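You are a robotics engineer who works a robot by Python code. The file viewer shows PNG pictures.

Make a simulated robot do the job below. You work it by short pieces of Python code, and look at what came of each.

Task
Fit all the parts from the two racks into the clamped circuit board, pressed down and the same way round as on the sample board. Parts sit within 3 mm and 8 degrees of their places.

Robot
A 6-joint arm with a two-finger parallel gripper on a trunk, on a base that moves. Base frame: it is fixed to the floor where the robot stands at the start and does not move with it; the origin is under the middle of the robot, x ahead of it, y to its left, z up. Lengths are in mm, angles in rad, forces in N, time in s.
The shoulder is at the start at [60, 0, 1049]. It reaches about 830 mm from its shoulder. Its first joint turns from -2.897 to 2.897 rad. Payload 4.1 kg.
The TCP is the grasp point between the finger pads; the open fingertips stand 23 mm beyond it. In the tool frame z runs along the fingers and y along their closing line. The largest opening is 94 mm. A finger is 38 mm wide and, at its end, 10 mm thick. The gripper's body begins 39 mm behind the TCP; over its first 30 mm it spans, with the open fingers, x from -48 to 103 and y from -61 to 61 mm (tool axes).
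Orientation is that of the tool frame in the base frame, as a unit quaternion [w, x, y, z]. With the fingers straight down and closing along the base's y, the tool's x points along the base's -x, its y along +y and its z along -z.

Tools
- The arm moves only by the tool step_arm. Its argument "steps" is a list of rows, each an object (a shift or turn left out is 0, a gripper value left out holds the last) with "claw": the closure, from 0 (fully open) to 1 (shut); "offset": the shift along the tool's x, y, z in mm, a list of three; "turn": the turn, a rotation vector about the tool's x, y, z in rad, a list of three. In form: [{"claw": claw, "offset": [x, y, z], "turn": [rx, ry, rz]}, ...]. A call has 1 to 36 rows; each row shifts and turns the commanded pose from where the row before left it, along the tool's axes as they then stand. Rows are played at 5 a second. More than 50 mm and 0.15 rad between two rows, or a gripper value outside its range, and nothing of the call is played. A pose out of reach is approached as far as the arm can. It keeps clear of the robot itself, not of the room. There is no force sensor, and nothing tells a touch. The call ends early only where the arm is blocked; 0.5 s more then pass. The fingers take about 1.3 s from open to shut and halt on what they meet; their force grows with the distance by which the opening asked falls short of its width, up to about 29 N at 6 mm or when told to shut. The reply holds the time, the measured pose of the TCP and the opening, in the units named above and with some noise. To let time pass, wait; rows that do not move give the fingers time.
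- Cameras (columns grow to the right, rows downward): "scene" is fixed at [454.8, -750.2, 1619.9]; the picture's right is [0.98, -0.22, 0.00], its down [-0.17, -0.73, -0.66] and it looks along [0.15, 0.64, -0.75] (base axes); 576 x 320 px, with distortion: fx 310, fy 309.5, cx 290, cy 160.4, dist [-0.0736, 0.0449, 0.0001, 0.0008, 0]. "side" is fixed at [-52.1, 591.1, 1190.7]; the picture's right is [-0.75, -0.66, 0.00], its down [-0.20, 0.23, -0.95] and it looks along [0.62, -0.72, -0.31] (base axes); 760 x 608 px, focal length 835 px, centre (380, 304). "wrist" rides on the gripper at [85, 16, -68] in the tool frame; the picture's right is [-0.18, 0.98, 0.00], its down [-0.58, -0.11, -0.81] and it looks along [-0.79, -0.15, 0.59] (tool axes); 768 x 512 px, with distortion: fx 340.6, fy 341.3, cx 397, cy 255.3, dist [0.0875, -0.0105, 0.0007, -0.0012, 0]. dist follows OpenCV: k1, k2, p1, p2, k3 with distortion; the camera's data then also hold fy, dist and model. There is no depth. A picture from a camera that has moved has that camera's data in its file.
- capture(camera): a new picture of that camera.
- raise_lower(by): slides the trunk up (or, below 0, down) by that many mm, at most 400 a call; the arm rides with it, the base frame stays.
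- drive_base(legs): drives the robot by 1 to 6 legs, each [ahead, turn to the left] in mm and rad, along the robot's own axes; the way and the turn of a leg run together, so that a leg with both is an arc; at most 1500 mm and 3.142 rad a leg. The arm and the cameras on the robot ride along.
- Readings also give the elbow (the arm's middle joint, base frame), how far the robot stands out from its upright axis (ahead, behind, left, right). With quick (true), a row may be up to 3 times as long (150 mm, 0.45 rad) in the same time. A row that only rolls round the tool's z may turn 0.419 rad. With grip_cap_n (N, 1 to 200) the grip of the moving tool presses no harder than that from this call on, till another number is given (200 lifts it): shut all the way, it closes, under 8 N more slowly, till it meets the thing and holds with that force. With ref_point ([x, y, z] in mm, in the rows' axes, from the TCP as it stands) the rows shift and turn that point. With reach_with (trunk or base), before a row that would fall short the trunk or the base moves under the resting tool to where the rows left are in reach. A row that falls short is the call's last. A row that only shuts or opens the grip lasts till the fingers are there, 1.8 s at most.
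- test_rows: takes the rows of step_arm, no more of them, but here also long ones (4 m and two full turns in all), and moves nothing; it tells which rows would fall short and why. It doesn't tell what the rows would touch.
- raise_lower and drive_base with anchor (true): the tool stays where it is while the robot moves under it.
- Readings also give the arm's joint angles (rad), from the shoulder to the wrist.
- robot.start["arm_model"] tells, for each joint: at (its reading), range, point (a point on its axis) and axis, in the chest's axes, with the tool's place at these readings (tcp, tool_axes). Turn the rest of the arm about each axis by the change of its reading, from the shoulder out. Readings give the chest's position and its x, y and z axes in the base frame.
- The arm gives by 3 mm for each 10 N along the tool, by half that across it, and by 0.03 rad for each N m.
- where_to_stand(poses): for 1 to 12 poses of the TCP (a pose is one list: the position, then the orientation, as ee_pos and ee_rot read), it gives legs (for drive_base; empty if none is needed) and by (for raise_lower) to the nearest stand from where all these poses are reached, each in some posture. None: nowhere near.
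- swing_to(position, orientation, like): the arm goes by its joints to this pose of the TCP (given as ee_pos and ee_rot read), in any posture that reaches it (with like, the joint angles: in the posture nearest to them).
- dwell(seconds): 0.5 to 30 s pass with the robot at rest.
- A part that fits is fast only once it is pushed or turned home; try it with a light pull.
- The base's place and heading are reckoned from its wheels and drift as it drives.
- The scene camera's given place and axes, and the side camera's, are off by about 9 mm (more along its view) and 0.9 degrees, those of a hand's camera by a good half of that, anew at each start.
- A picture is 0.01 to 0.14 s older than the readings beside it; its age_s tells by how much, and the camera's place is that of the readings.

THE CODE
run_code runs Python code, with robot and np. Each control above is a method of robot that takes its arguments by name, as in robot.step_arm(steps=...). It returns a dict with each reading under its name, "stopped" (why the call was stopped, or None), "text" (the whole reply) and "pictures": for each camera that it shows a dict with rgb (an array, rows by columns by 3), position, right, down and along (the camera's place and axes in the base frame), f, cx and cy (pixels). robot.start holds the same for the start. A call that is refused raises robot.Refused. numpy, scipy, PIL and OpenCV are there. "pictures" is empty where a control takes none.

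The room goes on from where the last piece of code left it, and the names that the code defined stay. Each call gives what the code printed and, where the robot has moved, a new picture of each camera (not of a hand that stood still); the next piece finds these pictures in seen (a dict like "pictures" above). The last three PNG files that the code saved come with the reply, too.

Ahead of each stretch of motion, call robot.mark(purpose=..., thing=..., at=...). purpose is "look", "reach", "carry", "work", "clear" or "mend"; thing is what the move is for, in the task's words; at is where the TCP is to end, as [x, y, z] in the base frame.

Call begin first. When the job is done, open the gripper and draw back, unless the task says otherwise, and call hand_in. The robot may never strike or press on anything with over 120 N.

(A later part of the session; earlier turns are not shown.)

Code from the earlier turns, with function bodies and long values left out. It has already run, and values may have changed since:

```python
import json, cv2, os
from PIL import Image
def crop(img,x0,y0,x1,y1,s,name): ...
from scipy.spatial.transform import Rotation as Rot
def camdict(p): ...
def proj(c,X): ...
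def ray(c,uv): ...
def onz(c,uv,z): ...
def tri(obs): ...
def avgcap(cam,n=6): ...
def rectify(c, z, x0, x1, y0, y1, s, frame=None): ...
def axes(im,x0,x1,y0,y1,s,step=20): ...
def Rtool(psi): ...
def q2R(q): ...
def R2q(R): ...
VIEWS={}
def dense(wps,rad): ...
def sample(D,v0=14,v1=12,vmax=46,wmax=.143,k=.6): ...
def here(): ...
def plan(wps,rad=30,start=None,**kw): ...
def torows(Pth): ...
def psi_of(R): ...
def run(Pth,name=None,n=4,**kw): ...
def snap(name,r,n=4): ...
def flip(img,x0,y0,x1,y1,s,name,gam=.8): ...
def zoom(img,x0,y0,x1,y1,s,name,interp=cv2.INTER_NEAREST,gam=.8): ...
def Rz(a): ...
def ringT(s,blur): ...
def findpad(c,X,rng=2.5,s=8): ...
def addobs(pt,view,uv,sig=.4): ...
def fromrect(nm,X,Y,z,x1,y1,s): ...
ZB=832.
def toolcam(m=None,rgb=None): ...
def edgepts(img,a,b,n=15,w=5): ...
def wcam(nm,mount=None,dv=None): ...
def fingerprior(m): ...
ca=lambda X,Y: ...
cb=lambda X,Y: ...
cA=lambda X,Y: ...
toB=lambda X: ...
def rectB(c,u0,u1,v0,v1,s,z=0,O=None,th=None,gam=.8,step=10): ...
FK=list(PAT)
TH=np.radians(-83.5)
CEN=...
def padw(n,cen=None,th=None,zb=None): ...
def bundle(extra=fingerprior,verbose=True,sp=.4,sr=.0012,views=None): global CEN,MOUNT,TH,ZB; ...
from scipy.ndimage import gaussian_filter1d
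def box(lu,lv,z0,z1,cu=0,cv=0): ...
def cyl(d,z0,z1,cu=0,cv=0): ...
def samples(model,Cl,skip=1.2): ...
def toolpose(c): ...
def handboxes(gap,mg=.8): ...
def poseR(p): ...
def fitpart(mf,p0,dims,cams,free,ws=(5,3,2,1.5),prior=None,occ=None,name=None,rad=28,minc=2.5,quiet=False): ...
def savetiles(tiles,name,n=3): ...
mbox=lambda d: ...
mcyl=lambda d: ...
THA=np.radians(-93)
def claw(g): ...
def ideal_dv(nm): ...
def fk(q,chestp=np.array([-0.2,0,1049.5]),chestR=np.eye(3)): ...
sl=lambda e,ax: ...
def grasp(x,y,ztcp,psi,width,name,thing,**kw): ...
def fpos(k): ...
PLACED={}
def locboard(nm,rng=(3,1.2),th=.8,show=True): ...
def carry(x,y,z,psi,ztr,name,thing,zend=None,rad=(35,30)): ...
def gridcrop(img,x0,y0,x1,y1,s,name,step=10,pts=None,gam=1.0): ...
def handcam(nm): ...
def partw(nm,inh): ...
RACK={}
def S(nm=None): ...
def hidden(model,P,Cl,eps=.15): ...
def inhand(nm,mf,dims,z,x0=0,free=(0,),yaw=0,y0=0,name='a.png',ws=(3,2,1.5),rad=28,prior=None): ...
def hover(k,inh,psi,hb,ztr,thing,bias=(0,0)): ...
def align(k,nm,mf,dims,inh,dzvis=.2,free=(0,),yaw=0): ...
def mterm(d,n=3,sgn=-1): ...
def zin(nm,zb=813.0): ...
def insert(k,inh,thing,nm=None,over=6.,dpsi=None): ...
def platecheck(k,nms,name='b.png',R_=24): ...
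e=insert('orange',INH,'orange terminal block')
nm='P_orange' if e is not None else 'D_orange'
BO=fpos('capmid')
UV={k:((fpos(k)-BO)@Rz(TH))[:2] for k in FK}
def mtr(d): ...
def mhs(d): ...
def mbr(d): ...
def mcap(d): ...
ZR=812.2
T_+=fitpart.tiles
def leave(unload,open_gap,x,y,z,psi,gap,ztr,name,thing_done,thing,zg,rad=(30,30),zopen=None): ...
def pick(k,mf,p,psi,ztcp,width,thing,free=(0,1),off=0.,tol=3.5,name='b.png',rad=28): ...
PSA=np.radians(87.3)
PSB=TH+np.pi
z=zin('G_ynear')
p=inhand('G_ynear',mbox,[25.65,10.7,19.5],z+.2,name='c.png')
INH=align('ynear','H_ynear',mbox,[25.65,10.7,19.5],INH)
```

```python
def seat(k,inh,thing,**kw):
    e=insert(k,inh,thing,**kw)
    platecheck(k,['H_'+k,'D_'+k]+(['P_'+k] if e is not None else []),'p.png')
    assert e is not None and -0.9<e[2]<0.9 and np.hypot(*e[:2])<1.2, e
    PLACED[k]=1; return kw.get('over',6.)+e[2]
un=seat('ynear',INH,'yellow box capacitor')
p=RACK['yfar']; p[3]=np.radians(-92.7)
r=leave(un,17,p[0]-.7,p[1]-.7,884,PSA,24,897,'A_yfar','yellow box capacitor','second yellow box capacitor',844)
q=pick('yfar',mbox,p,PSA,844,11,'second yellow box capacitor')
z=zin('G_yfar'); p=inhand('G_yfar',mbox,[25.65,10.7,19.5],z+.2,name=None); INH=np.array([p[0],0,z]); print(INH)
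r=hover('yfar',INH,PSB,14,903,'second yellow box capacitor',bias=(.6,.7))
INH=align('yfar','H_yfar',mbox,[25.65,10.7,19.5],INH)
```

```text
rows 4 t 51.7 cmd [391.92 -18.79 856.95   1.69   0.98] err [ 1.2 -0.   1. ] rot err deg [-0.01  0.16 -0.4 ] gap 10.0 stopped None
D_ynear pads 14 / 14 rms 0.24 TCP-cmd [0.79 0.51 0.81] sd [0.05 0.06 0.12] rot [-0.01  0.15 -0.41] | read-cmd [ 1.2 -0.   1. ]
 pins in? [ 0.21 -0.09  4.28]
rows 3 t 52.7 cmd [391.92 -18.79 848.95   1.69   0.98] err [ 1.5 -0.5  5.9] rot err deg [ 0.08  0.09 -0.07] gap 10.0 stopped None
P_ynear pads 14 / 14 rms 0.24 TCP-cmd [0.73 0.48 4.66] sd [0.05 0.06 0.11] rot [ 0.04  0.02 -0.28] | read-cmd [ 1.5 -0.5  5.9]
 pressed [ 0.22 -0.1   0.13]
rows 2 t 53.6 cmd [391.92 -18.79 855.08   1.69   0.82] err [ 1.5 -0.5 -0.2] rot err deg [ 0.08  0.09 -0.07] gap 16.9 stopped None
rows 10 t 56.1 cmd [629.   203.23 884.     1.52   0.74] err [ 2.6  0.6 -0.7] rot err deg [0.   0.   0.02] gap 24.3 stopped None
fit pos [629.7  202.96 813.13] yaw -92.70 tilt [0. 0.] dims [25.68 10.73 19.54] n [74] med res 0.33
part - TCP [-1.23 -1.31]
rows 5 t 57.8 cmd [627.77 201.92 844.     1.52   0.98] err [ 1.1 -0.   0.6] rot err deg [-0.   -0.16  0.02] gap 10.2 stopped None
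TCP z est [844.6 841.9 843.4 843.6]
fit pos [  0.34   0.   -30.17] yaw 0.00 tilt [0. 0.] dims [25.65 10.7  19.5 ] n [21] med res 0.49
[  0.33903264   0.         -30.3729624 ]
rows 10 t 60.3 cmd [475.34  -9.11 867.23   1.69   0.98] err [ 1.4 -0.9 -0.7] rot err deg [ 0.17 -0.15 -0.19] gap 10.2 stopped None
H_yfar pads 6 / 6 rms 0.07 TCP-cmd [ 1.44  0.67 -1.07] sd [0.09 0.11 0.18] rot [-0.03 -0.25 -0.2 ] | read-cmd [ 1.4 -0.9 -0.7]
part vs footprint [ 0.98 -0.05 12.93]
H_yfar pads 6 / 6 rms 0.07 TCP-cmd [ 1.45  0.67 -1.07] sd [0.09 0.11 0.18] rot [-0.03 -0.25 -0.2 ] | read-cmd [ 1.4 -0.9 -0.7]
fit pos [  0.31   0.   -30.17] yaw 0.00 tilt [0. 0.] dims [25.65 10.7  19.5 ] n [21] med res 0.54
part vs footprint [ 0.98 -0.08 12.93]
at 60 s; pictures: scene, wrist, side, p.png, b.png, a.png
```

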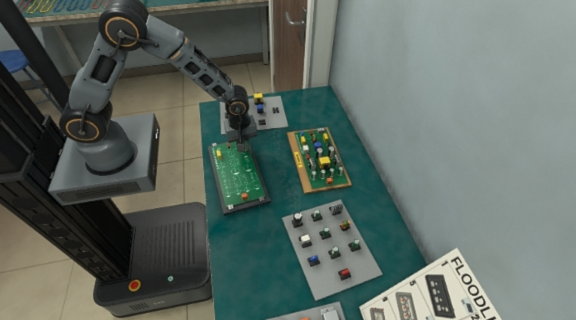

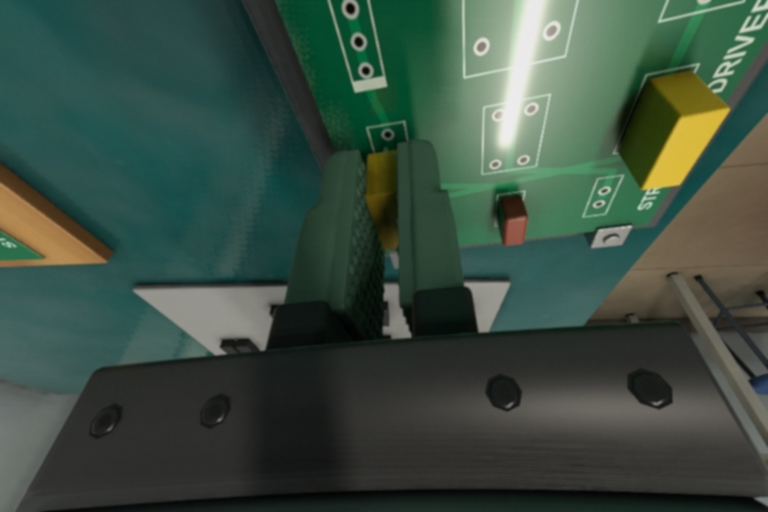

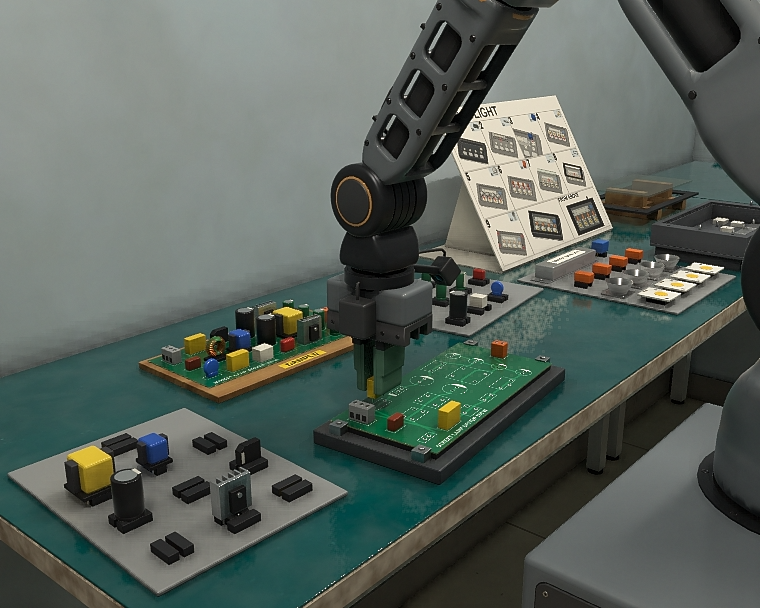

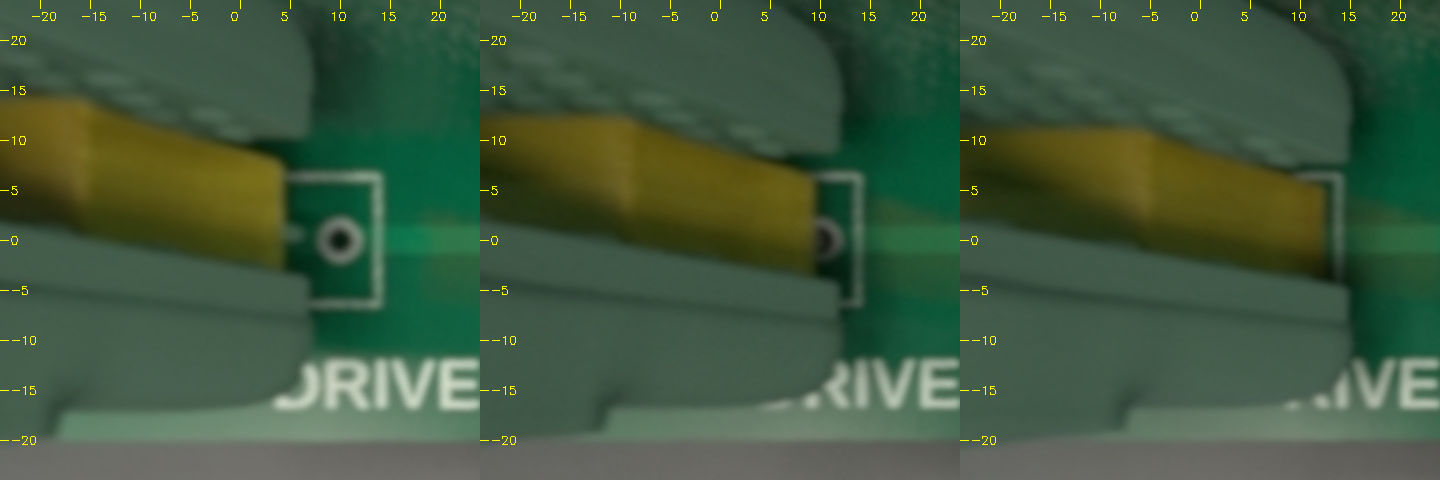

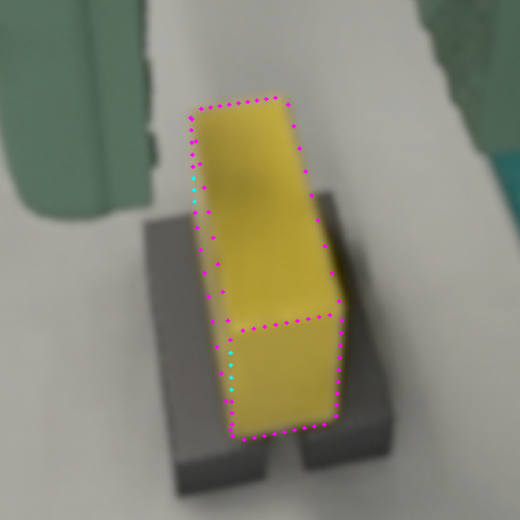

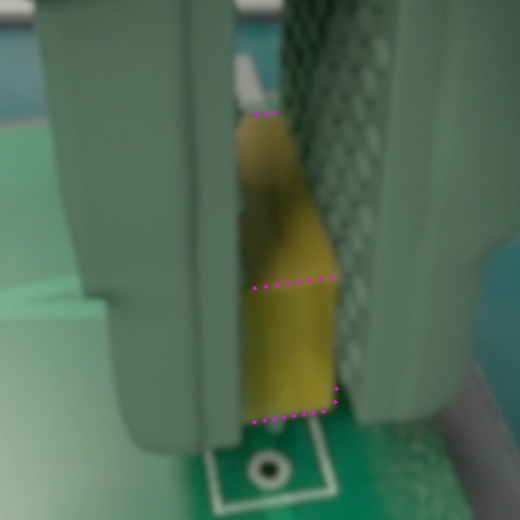

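```python
import inspect
def insert(k,inh,thing,nm=None,over=6.,dpsi=None):
    nm=nm or 'H_'+k; e=partw(nm,inh)-fpos(k); h=np.array(here()); Rt,T=toolpose(wcam(nm))
    if dpsi is None: dpsi=-Rot.from_matrix(Rt@Rtool(TH+np.pi*np.round((h[3]-TH)/np.pi)).T).as_rotvec()[2]
    st=h+np.r_[-e,dpsi,0]; insert.seat=st; robot.mark(purpose='carry',thing=thing,at=[float(x) for x in st[:3]])
    hs=[]; z=e[2]
    while z>13.5: z=max(9.,z-min(14,max(6,(z-9)*.6))) if z-9>6 else 9.; hs.append(z)
    if not hs or hs[-1]>9.1: hs.append(min(9.,e[2]-1))
    hs+=[6.5,4.0,1.5]
    r=run([st+[0,0,z,0,0] for z in hs],'D_'+k,n=2); locboard('D_'+k); e2=partw('D_'+k,inh)-fpos(k); print(' pins in?',np.round(e2,2))
    if e2[2]>5.0: print('NOT IN'); return None
    robot.mark(purpose='work',thing=thing,at=[float(x) for x in st[:3]])
    r=run([st+[0,0,z,0,0] for z in(-1.3,-3.8,-over)],'P_'+k); locboard('P_'+k); e3=partw('P_'+k,inh)-fpos(k); print(' pressed',np.round(e3,2))
    return e3
un=seat('yfar',INH,'second yellow box capacitor')
p=RACK['bridge']; p[3]=np.radians(-92.7); p[2]=812.1
r=leave(un,17,p[0]-.8,p[1]-1,882,PSA,21,892,'A_bridge','second yellow box capacitor','black bridge rectifier',843)
q=pick('bridge',mbr,p,PSA,843,8,'black bridge rectifier')
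z=zin('G_bridge'); p=inhand('G_bridge',mbr,[23.8,7.9,18.8,4.6],z,yaw=np.pi,name=None); INH=np.array([p[0],0,z]); print(INH)
r=hover('bridge',INH,PSB,16,900,'black bridge rectifier',bias=(1.1,.7))
INH=align('bridge','H_bridge',mbr,[23.8,7.9,18.8,4.6],INH,dzvis=0,yaw=np.pi)
```

```text
rows 4 t 61.3 cmd [474.36  -9.04 855.8    1.69   0.98] err [ 1.5 -0.5  3.8] rot err deg [ 0.18 -0.31 -0.39] gap 10.2 stopped None
D_yfar pads 9 / 9 rms 0.07 TCP-cmd [1.54 0.98 4.17] sd [0.07 0.08 0.12] rot [ 0.14 -0.36 -0.39] | read-cmd [ 1.5 -0.5  3.8]
 pins in? [0.15 0.4  6.74]
NOT IN
Traceback (most recent call last):
  File "code44", line 16, in <module>
    un=seat('yfar',INH,'second yellow box capacitor')
  File "code43", line 5, in seat
    assert e is not None and -0.9<e[2]<0.9 and np.hypot(*e[:2])<1.2, e
           ^^^^^^^^^^^^^^^^^^^^^^^^^^^^^^^^^^^^^^^^^^^^^^^^^^^^^^^^
AssertionError: None
at 61 s; pictures: scene, wrist, side, p.png
```

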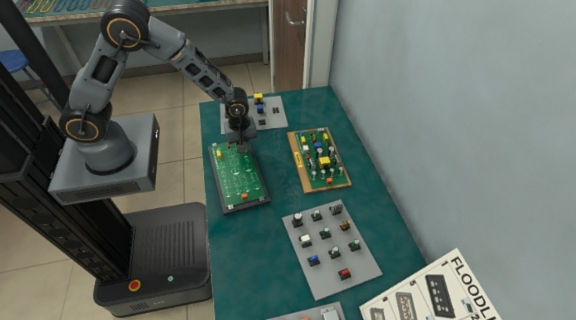

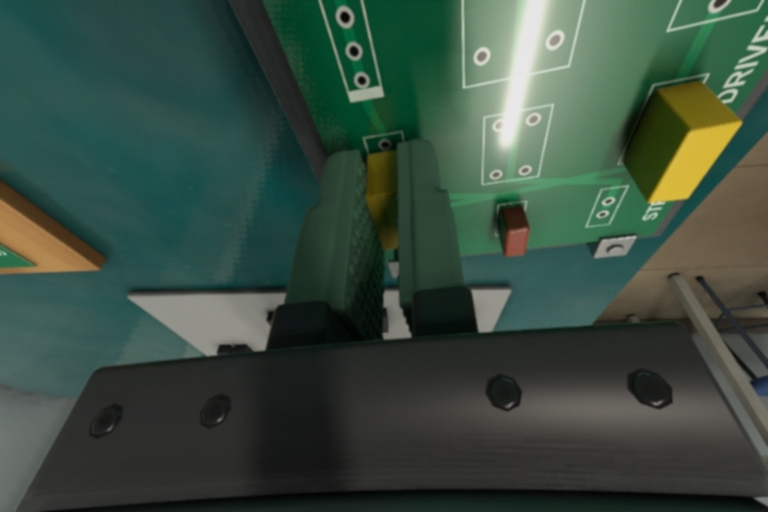

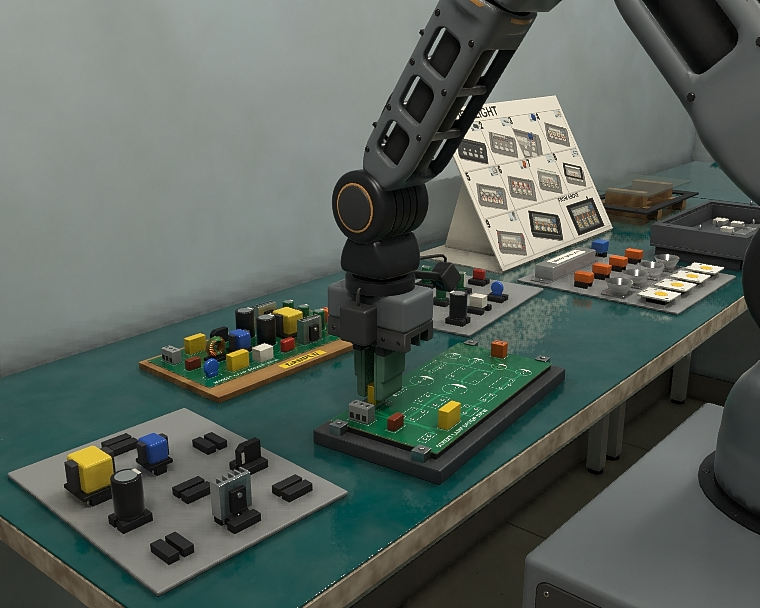

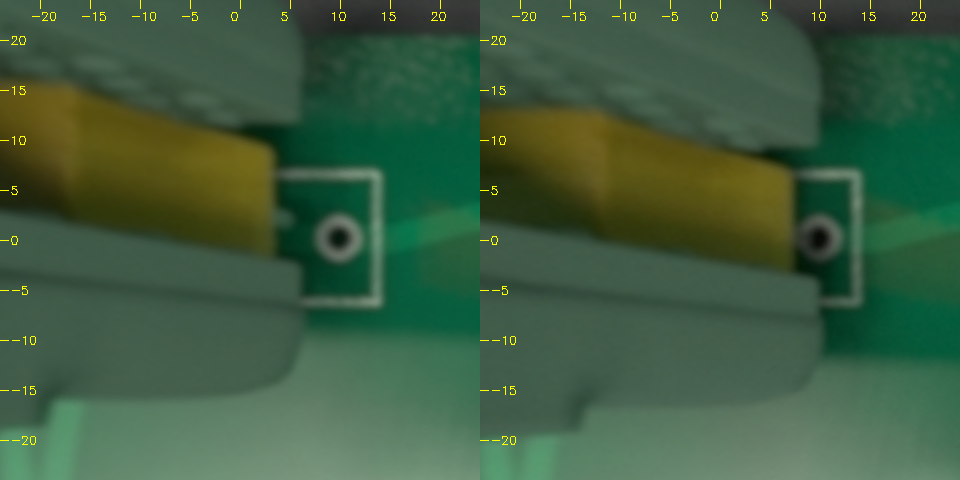

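```python
c,_=avgcap('wrist',12); VIEWS['D_yfar']['rgb']=c['rgb']
def tile(img,cx,cy,hw,S_=520,gam=.55,flip_=True,pts=None):
    s_=S_/(2*hw); g=-1 if flip_ else 1; A=np.array([[g*s_,0,S_/2-g*s_*cx],[0,g*s_,S_/2-g*s_*cy]])
    im=cv2.warpAffine((255*(img/255.)**gam).astype(np.uint8),A,(S_,S_),flags=cv2.INTER_CUBIC)
    for q in (pts if pts is not None else []): cv2.circle(im,tuple(np.round((A@np.r_[q,1])*8).astype(int).tolist()),16,(255,0,255),-1,cv2.LINE_AA,3)
    return im
T_=[]
for nm,k in[('H_ynear','ynear1'),('D_ynear','ynear1'),('P_ynear','ynear1'),('G_yfar','yfar1'),('H_yfar','yfar1'),('D_yfar','yfar1')]:
    T_.append(tile(VIEWS[nm]['rgb'],385,146,18,pts=[proj(wcam(nm),padw(k))] if nm[0]!='G' else None))
savetiles(T_,'a.png')
for k in['H_yfar','D_yfar']:
    for n in['yfar1','bridge1','bridge2']:
        f=findpad(wcam(k),padw(n),1.5); print(k,n,None if f is None else (np.round((f[0]-padw(n))@Rz(TH),2),round(float(f[2]),2)))
Sa=dict(wcam('S'),rgb=avgcap('side',8)[0]['rgb']); u0=proj(Sa,fpos('yfar')+[0,0,8])
Image.fromarray(tile(Sa['rgb'],*u0,22,900,.7,False,proj(Sa,np.array([padw('yfar0'),padw('yfar1')])))).save('b.png')
```

```text
H_yfar yfar1 (array([-0.06,  0.19,  0.  ]), 0.89)
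H_yfar bridge1 (array([ 0.01, -0.04,  0.  ]), 0.94)
H_yfar bridge2 (array([ 0.02, -0.02,  0.  ]), 0.75)
D_yfar yfar1 (array([0.12, 0.28, 0.  ]), 0.69)
D_yfar bridge1 (array([-0.02, -0.02,  0.  ]), 0.94)
D_yfar bridge2 (array([ 0.01, -0.02,  0.  ]), 0.93)
at 61 s; pictures: a.png, b.png
```

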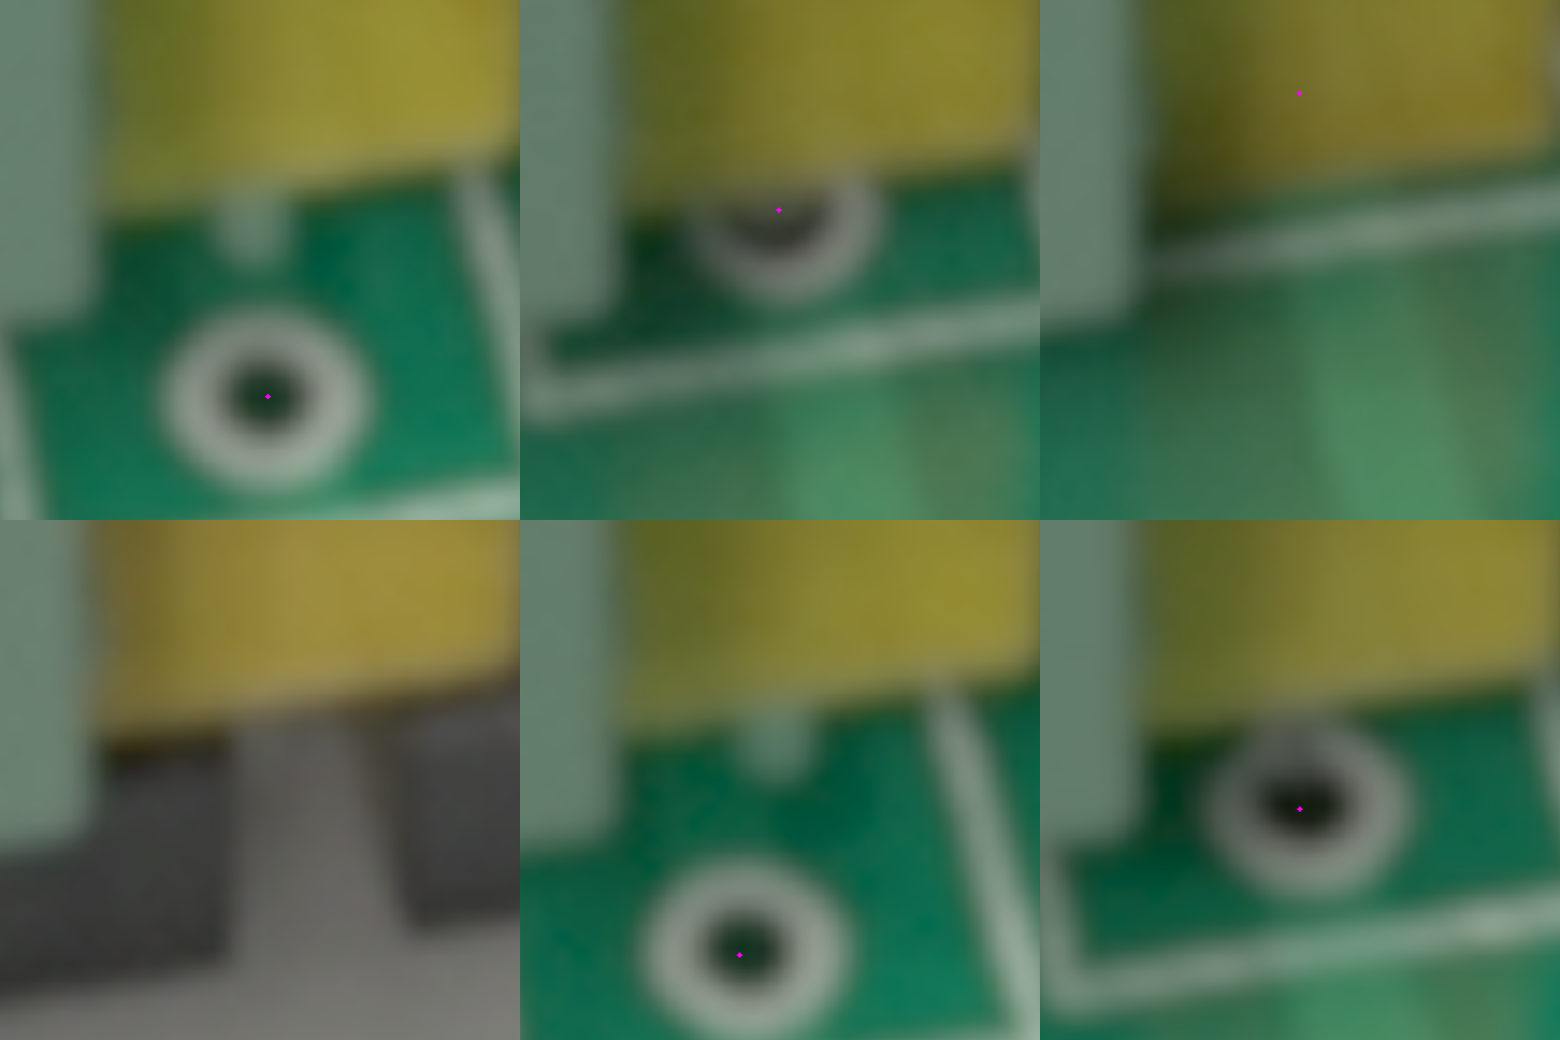

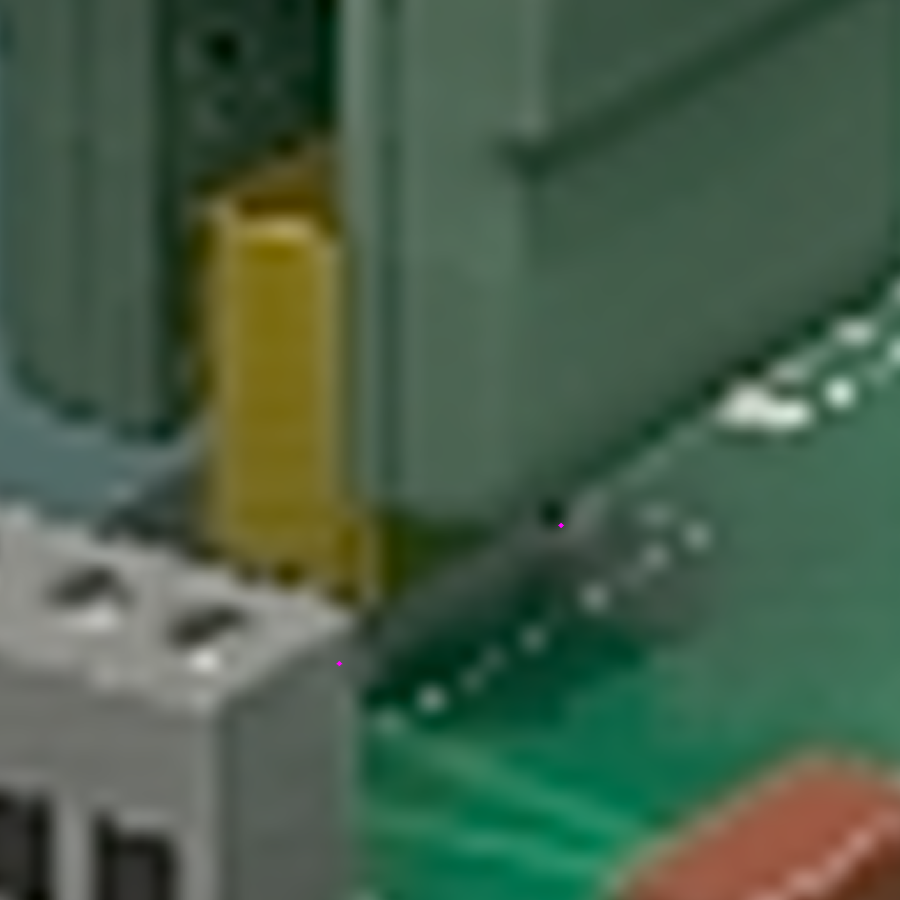

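```python
def ringT(s,blur):
    g=np.arange(-int(3*s),int(3*s)+1)/s; rr=np.hypot(*np.meshgrid(g,g))
    t=np.where(rr<1.1,.05,np.where(rr<2.4,1.,0.1)).astype(np.float32)
    return cv2.GaussianBlur(t,(0,0),blur*s)
BV=['W0','L1','L2','L3','A0','S','H_fuse','D_fuse','H_grey','H_orange','H_ynear','P_ynear','H_yfar']
bundle(views=BV,sp=.7,sr=.002)
BO=fpos('capmid'); UV={k:((fpos(k)-BO)@Rz(TH))[:2] for k in FK}
print({k:np.round(v,2).tolist() for k,v in UV.items()})
# rounded-box silhouettes
_samples=samples
def samples(model,Cl,skip=1.2):
    rest=[m for m in model if m[0] not in('r',)]; P=[];D=[]
    if any(m[0] in'bcl' for m in rest):
        a,b_=_samples(rest,Cl,skip); P.append(a); D.append(b_)
    for m in model:
        if m[0]!='r': continue
        lo,hi,r_=m[1]+m[3],m[2]-m[3],m[3]
        for ax in range(3):
            o=[a for a in range(3) if a!=ax]; L=hi[ax]-lo[ax]
            for s0 in(0,1):
                for s1 in(0,1):
                    n=9; p=np.zeros((n,3)); sk=min(.8,L/3); p[:,ax]=np.linspace(lo[ax]+sk,hi[ax]-sk,n); p[:,o[0]]=(lo,hi)[s0][o[0]]; p[:,o[1]]=(lo,hi)[s1][o[1]]
                    v=(Cl-p[0])[o]; v/=np.linalg.norm(v); sg=np.array([2*s0-1,2*s1-1]); nn=np.array([-v[1],v[0]]); nn*=np.sign(nn@sg)
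                    sil=(nn*sg).min()>-0.02
                    p[:,o]+=r_*nn; P.append(p); D.append(np.tile(np.eye(3)[ax]*(1 if sil and L>2 else 1e-3),(n,1)))
    return np.concatenate(P),np.concatenate(D)
def rbox(lu,lv,z0,z1,r_,cu=0,cv=0):
    b_=box(lu,lv,z0,z1,cu,cv); k=r_*.45
    return [('r',b_[1],b_[2],r_),('o',b_[1]+k,b_[2]-k)]
mrb=lambda d:rbox(d[0],d[1],0,d[2],d[3])
for k in['D_yfar','H_yfar','P_ynear','P_fuse','P_grey','P_orange']: locboard(k,show=False)
f=fpos('ynear'); T_=[]
p=fitpart(mrb,[f[0],f[1],f[2],TH,0,0],[26,11,20,.7],[wcam('H_yfar'),wcam('D_yfar'),S('H_yfar'),wcam('P_ynear')],[0,1,2,3,9],ws=(2,1.5,1.5),name='a.png'); print('ynear (u,v,z)',np.round((p[:3]-f)@Rz(TH),2))
Rt,T=toolpose(wcam('P_ynear')); print('ynear in hand from world fit',np.round(Rtool(0)@Rt.T@(p[:3]-T),2)); rr=p[9]
for nm in['P_ynear','H_yfar','D_yfar']:
    inhand(nm,mrb,[26,11,20,rr],-30.76,.5,name=None); inhand(nm,mrb,[26,11,20,rr],-30.76,.5,free=(0,2),name='b.png')
```

```text
W0 33 rms px 0.14 d [ 0.02 -0.07 -0.19] [-0.   -0.01 -0.09]
L1 38 rms px 0.07 d [-0.14  0.41 -1.16] [-0.05  0.04  0.03]
L2 14 rms px 0.10 d [-0.08  0.34 -0.05] [0.01 0.01 0.02]
L3 26 rms px 0.09 d [ 0.52  0.38 -0.09] [ 0.04 -0.02 -0.18]
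A0 16 rms px 0.12 d [-0.11 -0.09 -0.07] [-0.05 -0.01  0.1 ]
S 45 rms px 0.21 d [ 0.06 -0.02  0.12] [0.03 0.   0.01]
H_fuse 8 rms px 0.07 d [ 0.44 -0.63  0.85] [ 0.04 -0.02  0.01]
D_fuse 9 rms px 0.04 d [-0.38 -0.39 -0.22] [-0.02  0.05  0.11]
H_grey 7 rms px 0.05 d [ 0.62 -0.21  0.2 ] [-0.03  0.01 -0.  ]
H_orange 6 rms px 0.06 d [-0.53  0.32  0.21] [0.03 0.04 0.02]
H_ynear 14 rms px 0.04 d [-0.35 -0.52  0.11] [-0.01  0.    0.01]
P_ynear 14 rms px 0.05 d [0.6  0.01 0.76] [-0.02 -0.01 -0.19]
H_yfar 6 rms px 0.04 d [-0.57  0.38 -0.43] [-0.01 -0.03  0.03]
cam in tool [ 78.9   16.16 -61.3 ] rot [-0.14 -0.46 -0.1 ] sd [0.2  0.22 0.28] [0.06 0.09 0.08] ZB 822.80 +- 0.31 TH -83.26
{'grey': [-118.06, 40.06], 'yfar': [-78.07, 46.08], 'bridge': [-39.06, 48.13], 'capfar': [-0.01, 42.02], 'hsfar': [43.13, 52.07], 'orange': [114.13, 4.08], 'fuse': [-114.14, 1.96], 'toroid': [-78.06, 4.02], 'blue': [-39.03, 6.02], 'capmid': [0.0, 0.0], 'trafo': [43.08, 6.0], 'var': [-114.05, -34.01], 'ynear': [-78.02, -38.05], 'relay': [-39.0, -38.07], 'red': [0.01, -40.04], 'hsnear': [43.06, -36.03], 'g1': [84.19, -42.04], 'g2': [84.25, -11.0], 'g3': [84.32, 19.03], 'g4': [84.19, 49.71]}
fit pos [392.48 -17.69 822.83] yaw -82.72 tilt [0. 0.] dims [26.   11.   20.    0.65] n [53, 53, 54, 12] med res 0.16
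ynear (u,v,z) [-0.28 -0.06  0.03]
ynear in hand from world fit [  0.88   0.24 -30.79]
fit pos [ -0.05   0.   -30.76] yaw 0.00 tilt [0. 0.] dims [26.   11.   20.    0.65] n [13] med res 0.10
fit pos [ -0.39   0.   -30.3 ] yaw 0.00 tilt [0. 0.] dims [26.   11.   20.    0.65] n [13] med res 0.11
fit pos [  0.77   0.   -30.76] yaw 0.00 tilt [0. 0.] dims [26.   11.   20.    0.65] n [13] med res 0.43
fit pos [  1.16   0.   -31.29] yaw 0.00 tilt [0. 0.] dims [26.   11.   20.    0.65] n [13] med res 0.11
fit pos [  0.8    0.   -30.76] yaw 0.00 tilt [0. 0.] dims [26.   11.   20.    0.65] n [13] med res 0.19
fit pos [  1.34   0.   -31.53] yaw 0.00 tilt [0. 0.] dims [26.   11.   20.    0.65] n [13] med res 0.12
at 61 s; pictures: a.png, b.png
```

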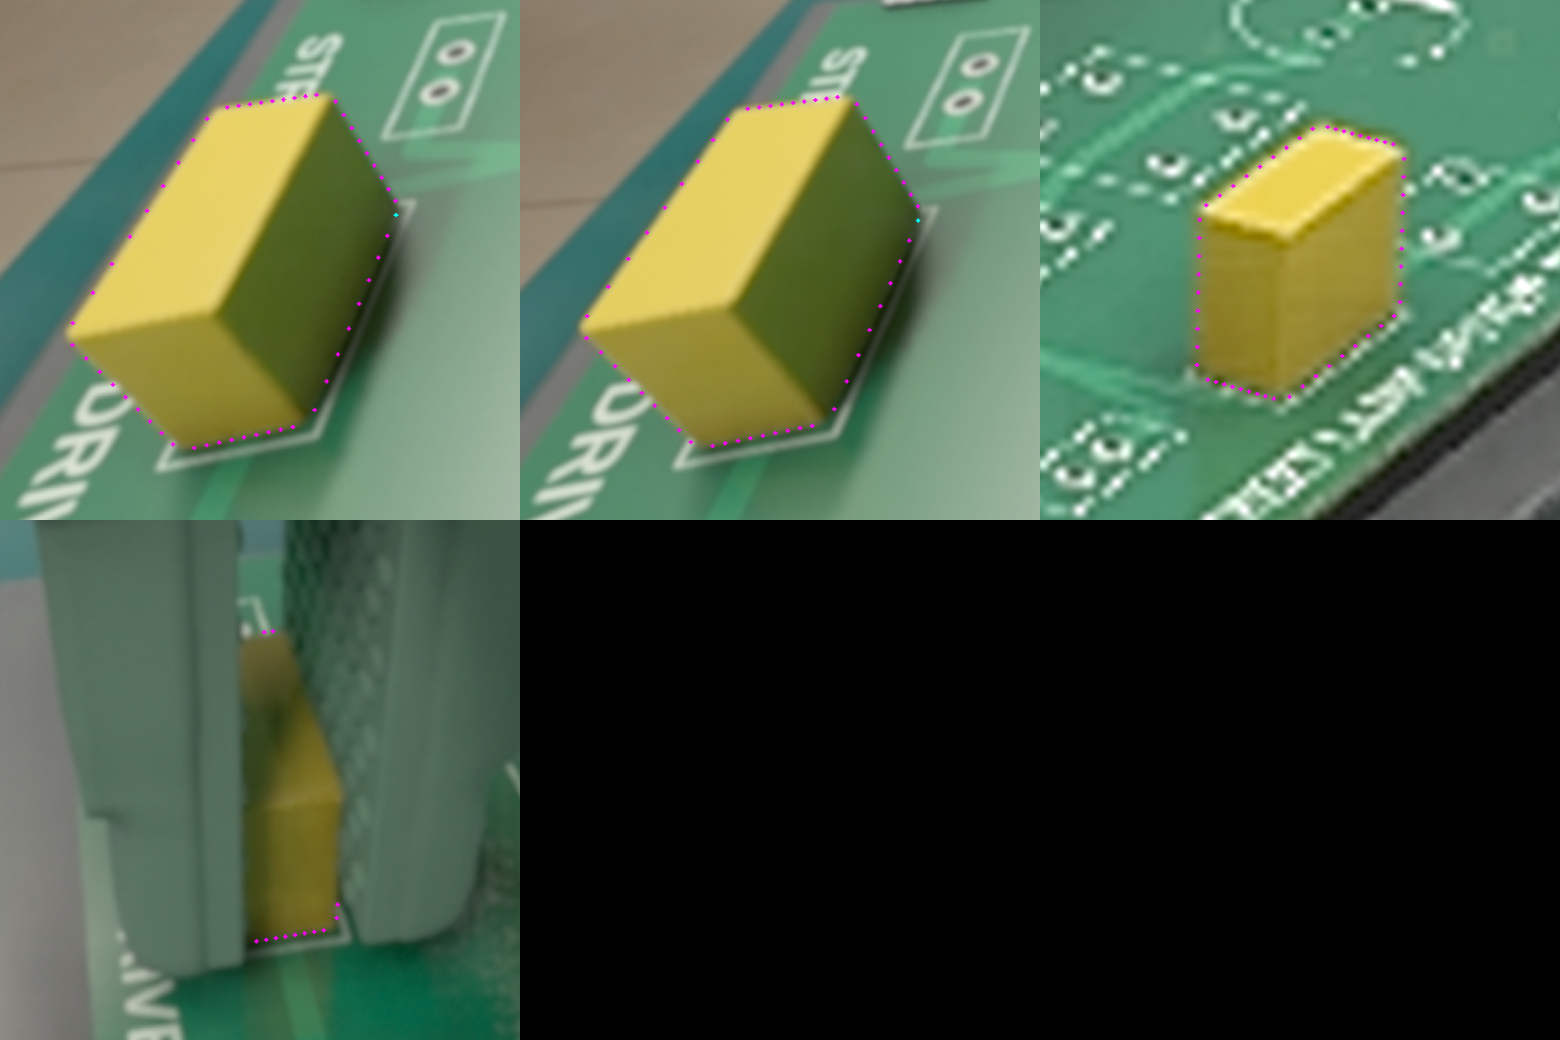

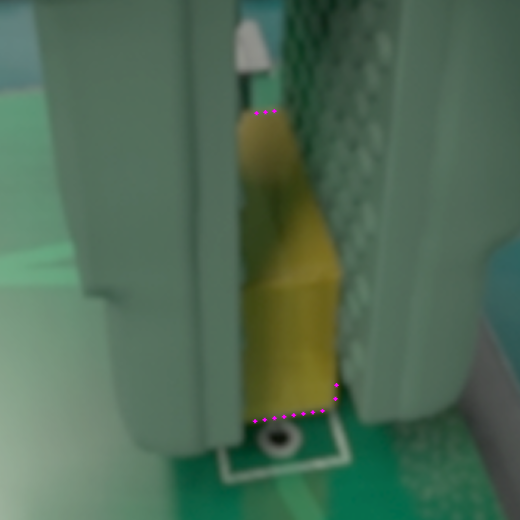

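```python
UVI={k:np.round(v) for k,v in UV.items()}
O_=np.mean([CEN[j]-Rz(TH)[:2,:2]@UVI[k]*1.0007 for j,k in enumerate(FK) if k[0]!='g' or k=='grey'],0)
CEN=np.array([O_+Rz(TH)[:2,:2]@UVI[k]*1.0007 for k in FK])
PSB=TH+np.pi
locboard('D_yfar'); INH=np.array([1.0,.2,-31.05]); e=partw('D_yfar',INH)-fpos('yfar'); print(np.round(e@Rz(TH),2))
h=np.array(here()); st=h+np.r_[-e[0],-e[1],0,np.radians(.3+.18),0]; st[2]=ZB+31.05+1.1
robot.mark(purpose='mend',thing='second yellow box capacitor',at=[float(x) for x in st[:3]])
up=h.copy(); up[2]=st[2]+7.5
r=run([up]+[st+[0,0,z,0,0] for z in(7.5,6,4,1.5)],'D_yfar',n=3); locboard('D_yfar'); e2=partw('D_yfar',INH)-fpos('yfar'); print(np.round(e2@Rz(TH),2))
if e2[2]<5:
    robot.mark(purpose='work',thing='second yellow box capacitor',at=[float(x) for x in st[:3]])
    r=run([st+[0,0,z,0,0] for z in(-1.3,-3.8,-6)],'P_yfar'); locboard('P_yfar'); e3=partw('P_yfar',INH)-fpos('yfar'); print(' pressed',np.round(e3@Rz(TH),2)); platecheck('yfar',['H_yfar','D_yfar','P_yfar'],'p.png')
```

```text
D_yfar pads 9 / 9 rms 0.07 TCP-cmd [1.7  0.89 3.76] sd [0.07 0.07 0.12] rot [ 0.27 -0.28 -0.41] | read-cmd [ 1.5 -0.5  3.8]
[-1.06 -0.06  5.72]
rows 5 t 62.8 cmd [474.54 -10.08 856.45   1.7    0.98] err [3.2 0.3 2.6] rot err deg [-0.07 -0.25 -0.22] gap 10.2 stopped None
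D_yfar pads 10 / 10 rms 0.08 TCP-cmd [1.58 0.71 1.94] sd [0.06 0.06 0.11] rot [-0.03 -0.24 -0.25] | read-cmd [3.2 0.3 2.6]
[ 0.32 -0.2   4.54]
rows 3 t 63.4 cmd [474.54 -10.08 848.95   1.7    0.98] err [ 2.1 -0.5  5.4] rot err deg [-0.07 -0.25 -0.22] gap 10.2 stopped None
P_yfar pads 10 / 10 rms 0.10 TCP-cmd [1.65 0.63 4.79] sd [0.05 0.06 0.11] rot [ 0.01 -0.2  -0.3 ] | read-cmd [ 2.1 -0.5  5.4]
 pressed [ 0.39 -0.15 -0.11]
at 63 s; pictures: scene, wrist, side, p.png
```

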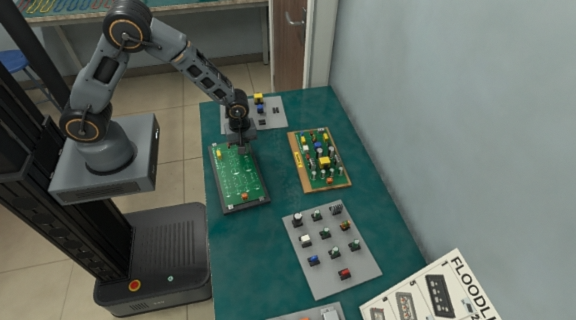

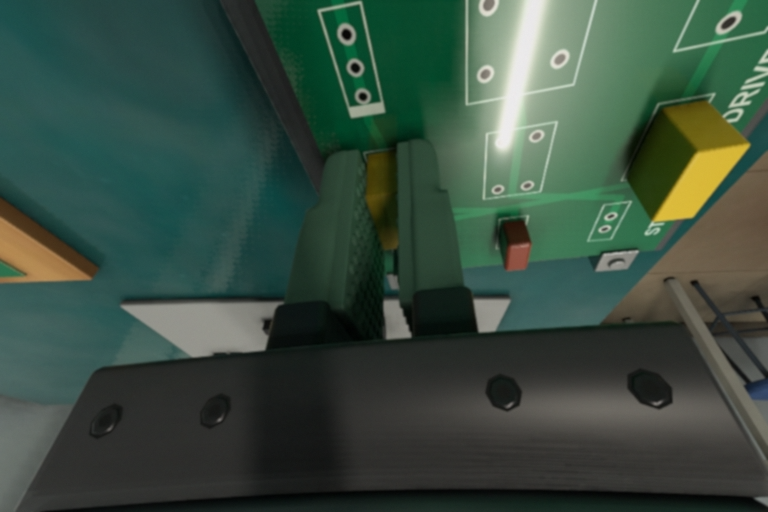

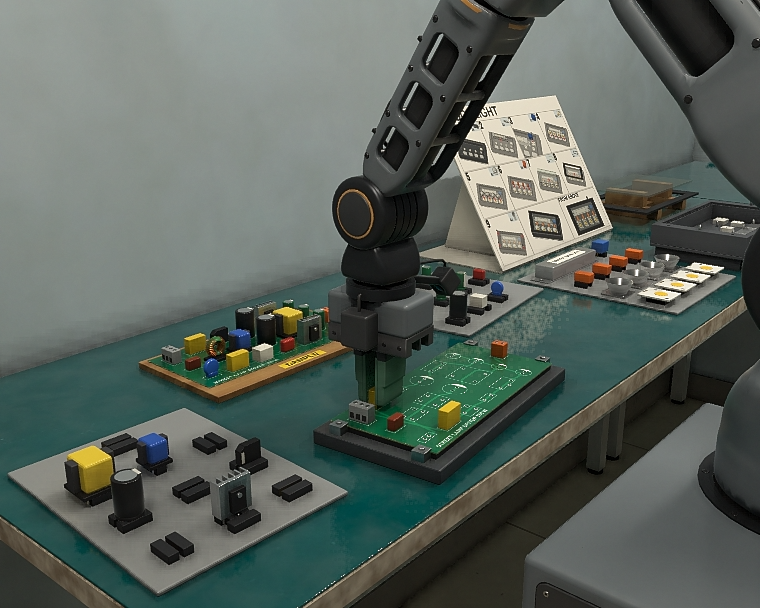

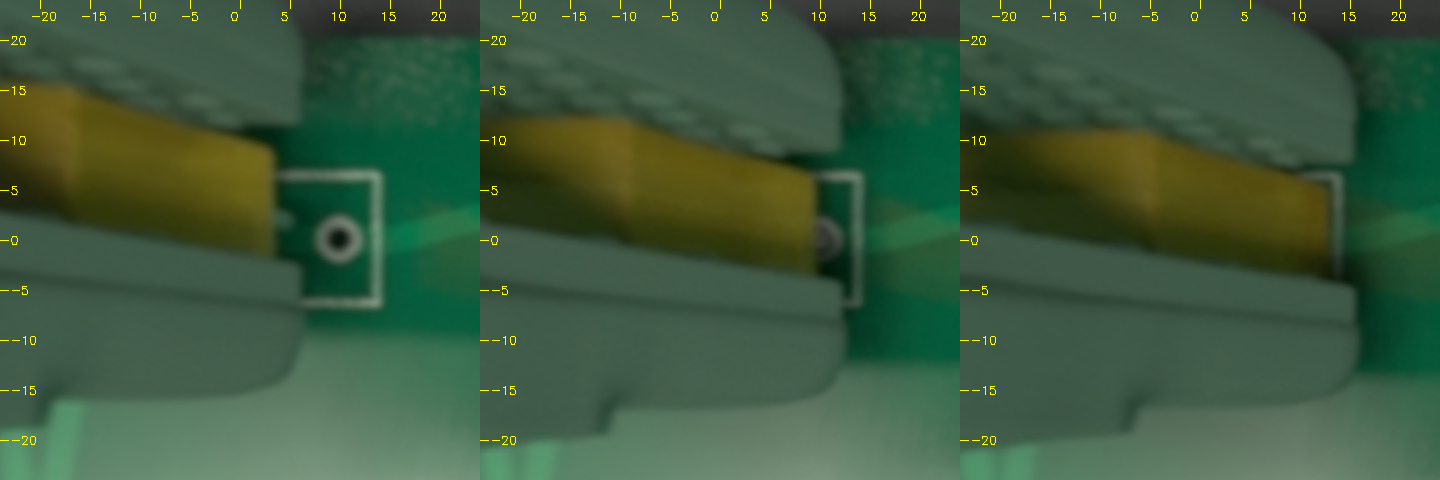

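```python
PLACED['yfar']=1
def pinprof(nm,xp,yp,zb,lo=2,hi=9):
    # brightness along the pin's axis, as seen by the hand camera
    hc=handcam(nm); zz=np.arange(lo,hi,.1); img=hc['rgb'].astype(np.float32)
    def at(dy):
        uv=proj(hc,np.c_[0*zz+xp,0*zz+yp+dy,zb-zz]).astype(np.float32); return cv2.remap(img,uv[None,:,0],uv[None,:,1],cv2.INTER_CUBIC)[0]
    mid=(at(-.2)+at(0)+at(.2))/3; g=np.linalg.norm(gaussian_filter1d(mid,2,axis=0,order=1),axis=1)
    return zz,mid,g
def pintip(nm,xp,yp,zb):
    zz,mid,g=pinprof(nm,xp,yp,zb,5,8.2); i=g.argmax(); return zz[i],g[i]
for nm,xp,zb in[('H_ynear',.88-10,-30.79),('H_yfar',.92-10,-30.94),('H_fuse',.04+.3-5,-26.83)]: print(nm,pintip(nm,xp,.2,zb))
def pinview(nm,pins,zb,name='c.png'):
    hc=handcam(nm); T_=[]
    for xp,yp in pins:
        pts=proj(hc,np.array([[xp,yp,zb-6.6],[xp,yp-.75,zb-5],[xp,yp+.75,zb-5]])); T_.append(tile(hc['rgb'],*pts[0],16,pts=pts))
    savetiles(T_,name)
def zin(nm): return 813.15-VIEWS[nm]['cmd'][2]
p=RACK['bridge']; p[3]=np.radians(-92.7); p[2]=812.1
r=leave(5.9,17,p[0]-.8,p[1]-1,882,PSA,21,892,'A_bridge','second yellow box capacitor','black bridge rectifier',843)
q=pick('bridge',mbr,p,PSA,843,8,'black bridge rectifier',free=(0,1,6,7,8))
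z=zin('G_bridge'); p=inhand('G_bridge',mbr,q[6:],z,yaw=np.pi,y0=.2,name=None); INH=np.array([p[0],.2,z]); print(INH)
r=hover('bridge',INH,PSB,16,900,'black bridge rectifier',bias=(1.4,.7))
INH=align('bridge','H_bridge',mbr,q[6:],INH,dzvis=0,yaw=np.pi)
pinview('H_bridge',[(INH[0]-7.5,.2)],INH[2]); print(pintip('H_bridge',INH[0]-7.5,.2,INH[2]))
```

```text
H_ynear (np.float64(6.299999999999995), np.float32(3.6471515))
H_yfar (np.float64(6.199999999999996), np.float32(3.3048923))
H_fuse (np.float64(6.599999999999994), np.float32(3.4392345))
rows 2 t 64.3 cmd [474.54 -10.08 854.85   1.7    0.82] err [ 1.7 -0.  -0.6] rot err deg [-0.07 -0.25 -0.22] gap 16.7 stopped None
rows 7 t 66.2 cmd [502.32 146.16 882.     1.52   0.78] err [ 1.1  0.1 -0.8] rot err deg [ 0.08 -0.08 -0.22] gap 20.9 stopped None
fit pos [502.91 146.93 811.61] yaw -92.70 tilt [0. 0.] dims [23.22  8.07 18.37  4.6 ] n [92] med res 0.21
part - TCP [-0.34  0.22]
rows 5 t 68.1 cmd [501.99 146.38 843.     1.52   1.  ] err [ 0.6 -0.8 -0.1] rot err deg [ 0.24 -0.09 -0.22] gap 6.9 stopped None
fit pos [ -0.84   0.2  -29.85] yaw 180.00 tilt [0. 0.] dims [23.22  8.07 18.37  4.6 ] n [12] med res 0.11
[ -0.83511275   0.2        -29.85      ]
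rows 8 t 70.2 cmd [481.35 -46.45 868.65   1.69   1.  ] err [ 1.3 -0.9 -1.8] rot err deg [-0.16 -0.01 -0.25] gap 6.9 stopped None
H_bridge pads 15 / 15 rms 0.06 TCP-cmd [ 0.55 -0.01 -1.47] sd [0.06 0.06 0.12] rot [-0.05  0.08 -0.3 ] | read-cmd [ 1.3 -0.9 -1.8]
part vs footprint [-0.9  -0.74 14.53]
H_bridge pads 15 / 15 rms 0.06 TCP-cmd [ 0.55 -0.01 -1.48] sd [0.06 0.06 0.12] rot [-0.05  0.09 -0.29] | read-cmd [ 1.3 -0.9 -1.8]
fit pos [ -0.71   0.2  -29.85] yaw 180.00 tilt [0. 0.] dims [23.22  8.07 18.37  4.6 ] n [13] med res 0.11
part vs footprint [-0.92 -0.61 14.53]
(np.float64(5.6999999999999975), np.float32(3.0908418))
at 70 s; pictures: scene, wrist, side, b.png, a.png, c.png
```

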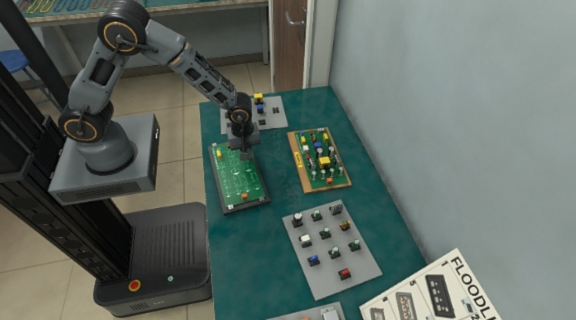

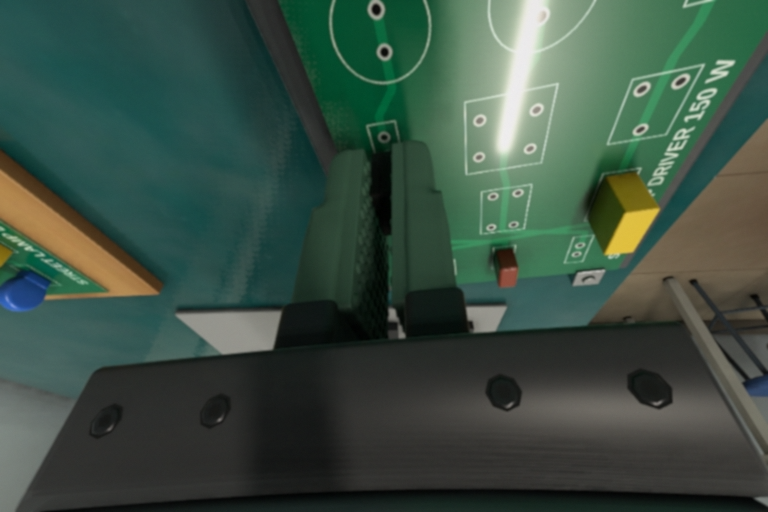

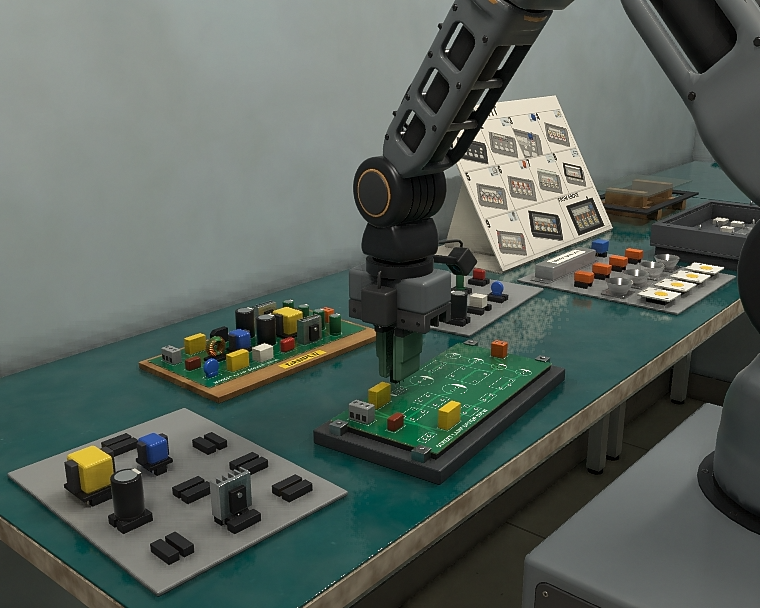

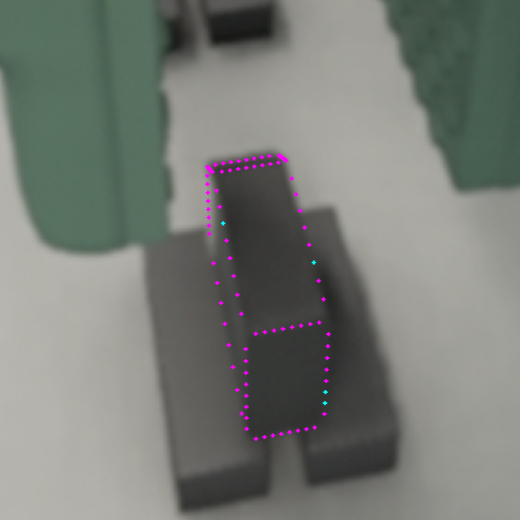

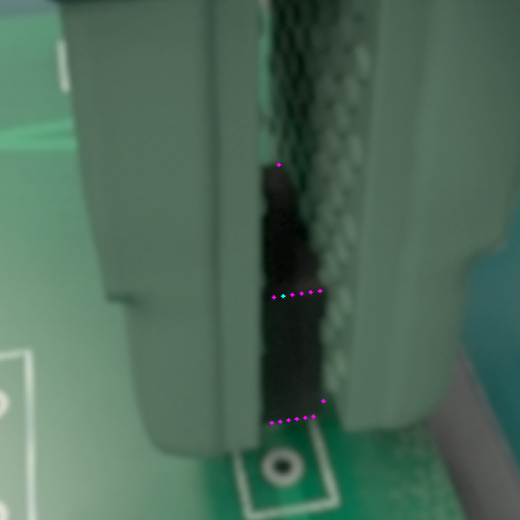

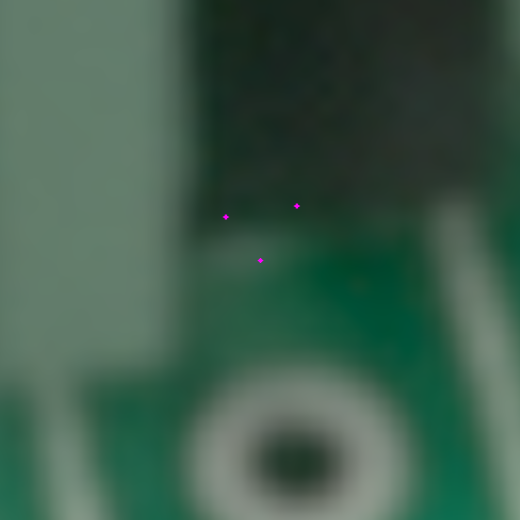

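```python
def outline(k,nm,axis,rng,other):
    c=wcam(nm); t=np.arange(rng[0],rng[1],.05); pr=0
    for o in other:
        P_=np.c_[t,0*t+o,0*t] if axis==0 else np.c_[0*t+o,t,0*t]
        uv=proj(c,P_@Rz(TH).T+fpos(k)).astype(np.float32); pr=pr+cv2.remap(c['rgb'][...,0].astype(np.float32),uv[None,:,0],uv[None,:,1],cv2.INTER_CUBIC)[0]
    w=np.maximum(pr-(pr.max()+np.median(pr))/2,0); return round(float(w@t/w.sum()),2)
print('bridge u',outline('bridge','H_bridge',0,(10.5,16),(-3,3)),outline('bridge','H_yfar',1,(3,8),(0,4)),outline('bridge','H_yfar',1,(-8,-3),(0,4)))
print('yellow u',outline('ynear','H_ynear',0,(12.7,17),(-4,4)),' fuse u',outline('fuse','H_fuse',0,(8,13),(3,4)))
print('blue',outline('blue','H_bridge',0,(11,18),(-4,4)),outline('blue','H_bridge',1,(12,18),(-3,3)),'relay',outline('relay','H_ynear',0,(-16,-10.2),(-5,5)),outline('relay','H_bridge',1,(7.6,12),(-3,0)),'toroid',outline('toroid','H_fuse',0,(-18,-12.7),(-0.5,.5)),outline('toroid','H_fuse',1,(7.7,13),(-3,3)),'cap',outline('capfar','H_bridge',0,(-17,-10),(0,.1)))
hc=handcam('H_bridge')
for nm in['G_bridge','H_bridge']:
    hc=handcam(nm); e=edgepts(hc['rgb'],*proj(hc,np.array([[-12.3,-2.5,-29.85],[-12.3,-1,-29.85]])),4,w=2.5); print(nm,'front edge x',np.round(onz(hc,e,-29.85)[:,0],2))
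```

```text
bridge u 12.92 4.89 -4.84
yellow u 13.78  fuse u 9.97
blue 14.94 13.78 relay -11.37 8.78 toroid -13.82 9.8 cap -13.37
G_bridge front edge x [-12.46 -12.52 -12.51 -12.49]
H_bridge front edge x [-12.42 -12.39 -12.4  -12.34]
at 70 s; pictures: none, as the robot has not moved
```

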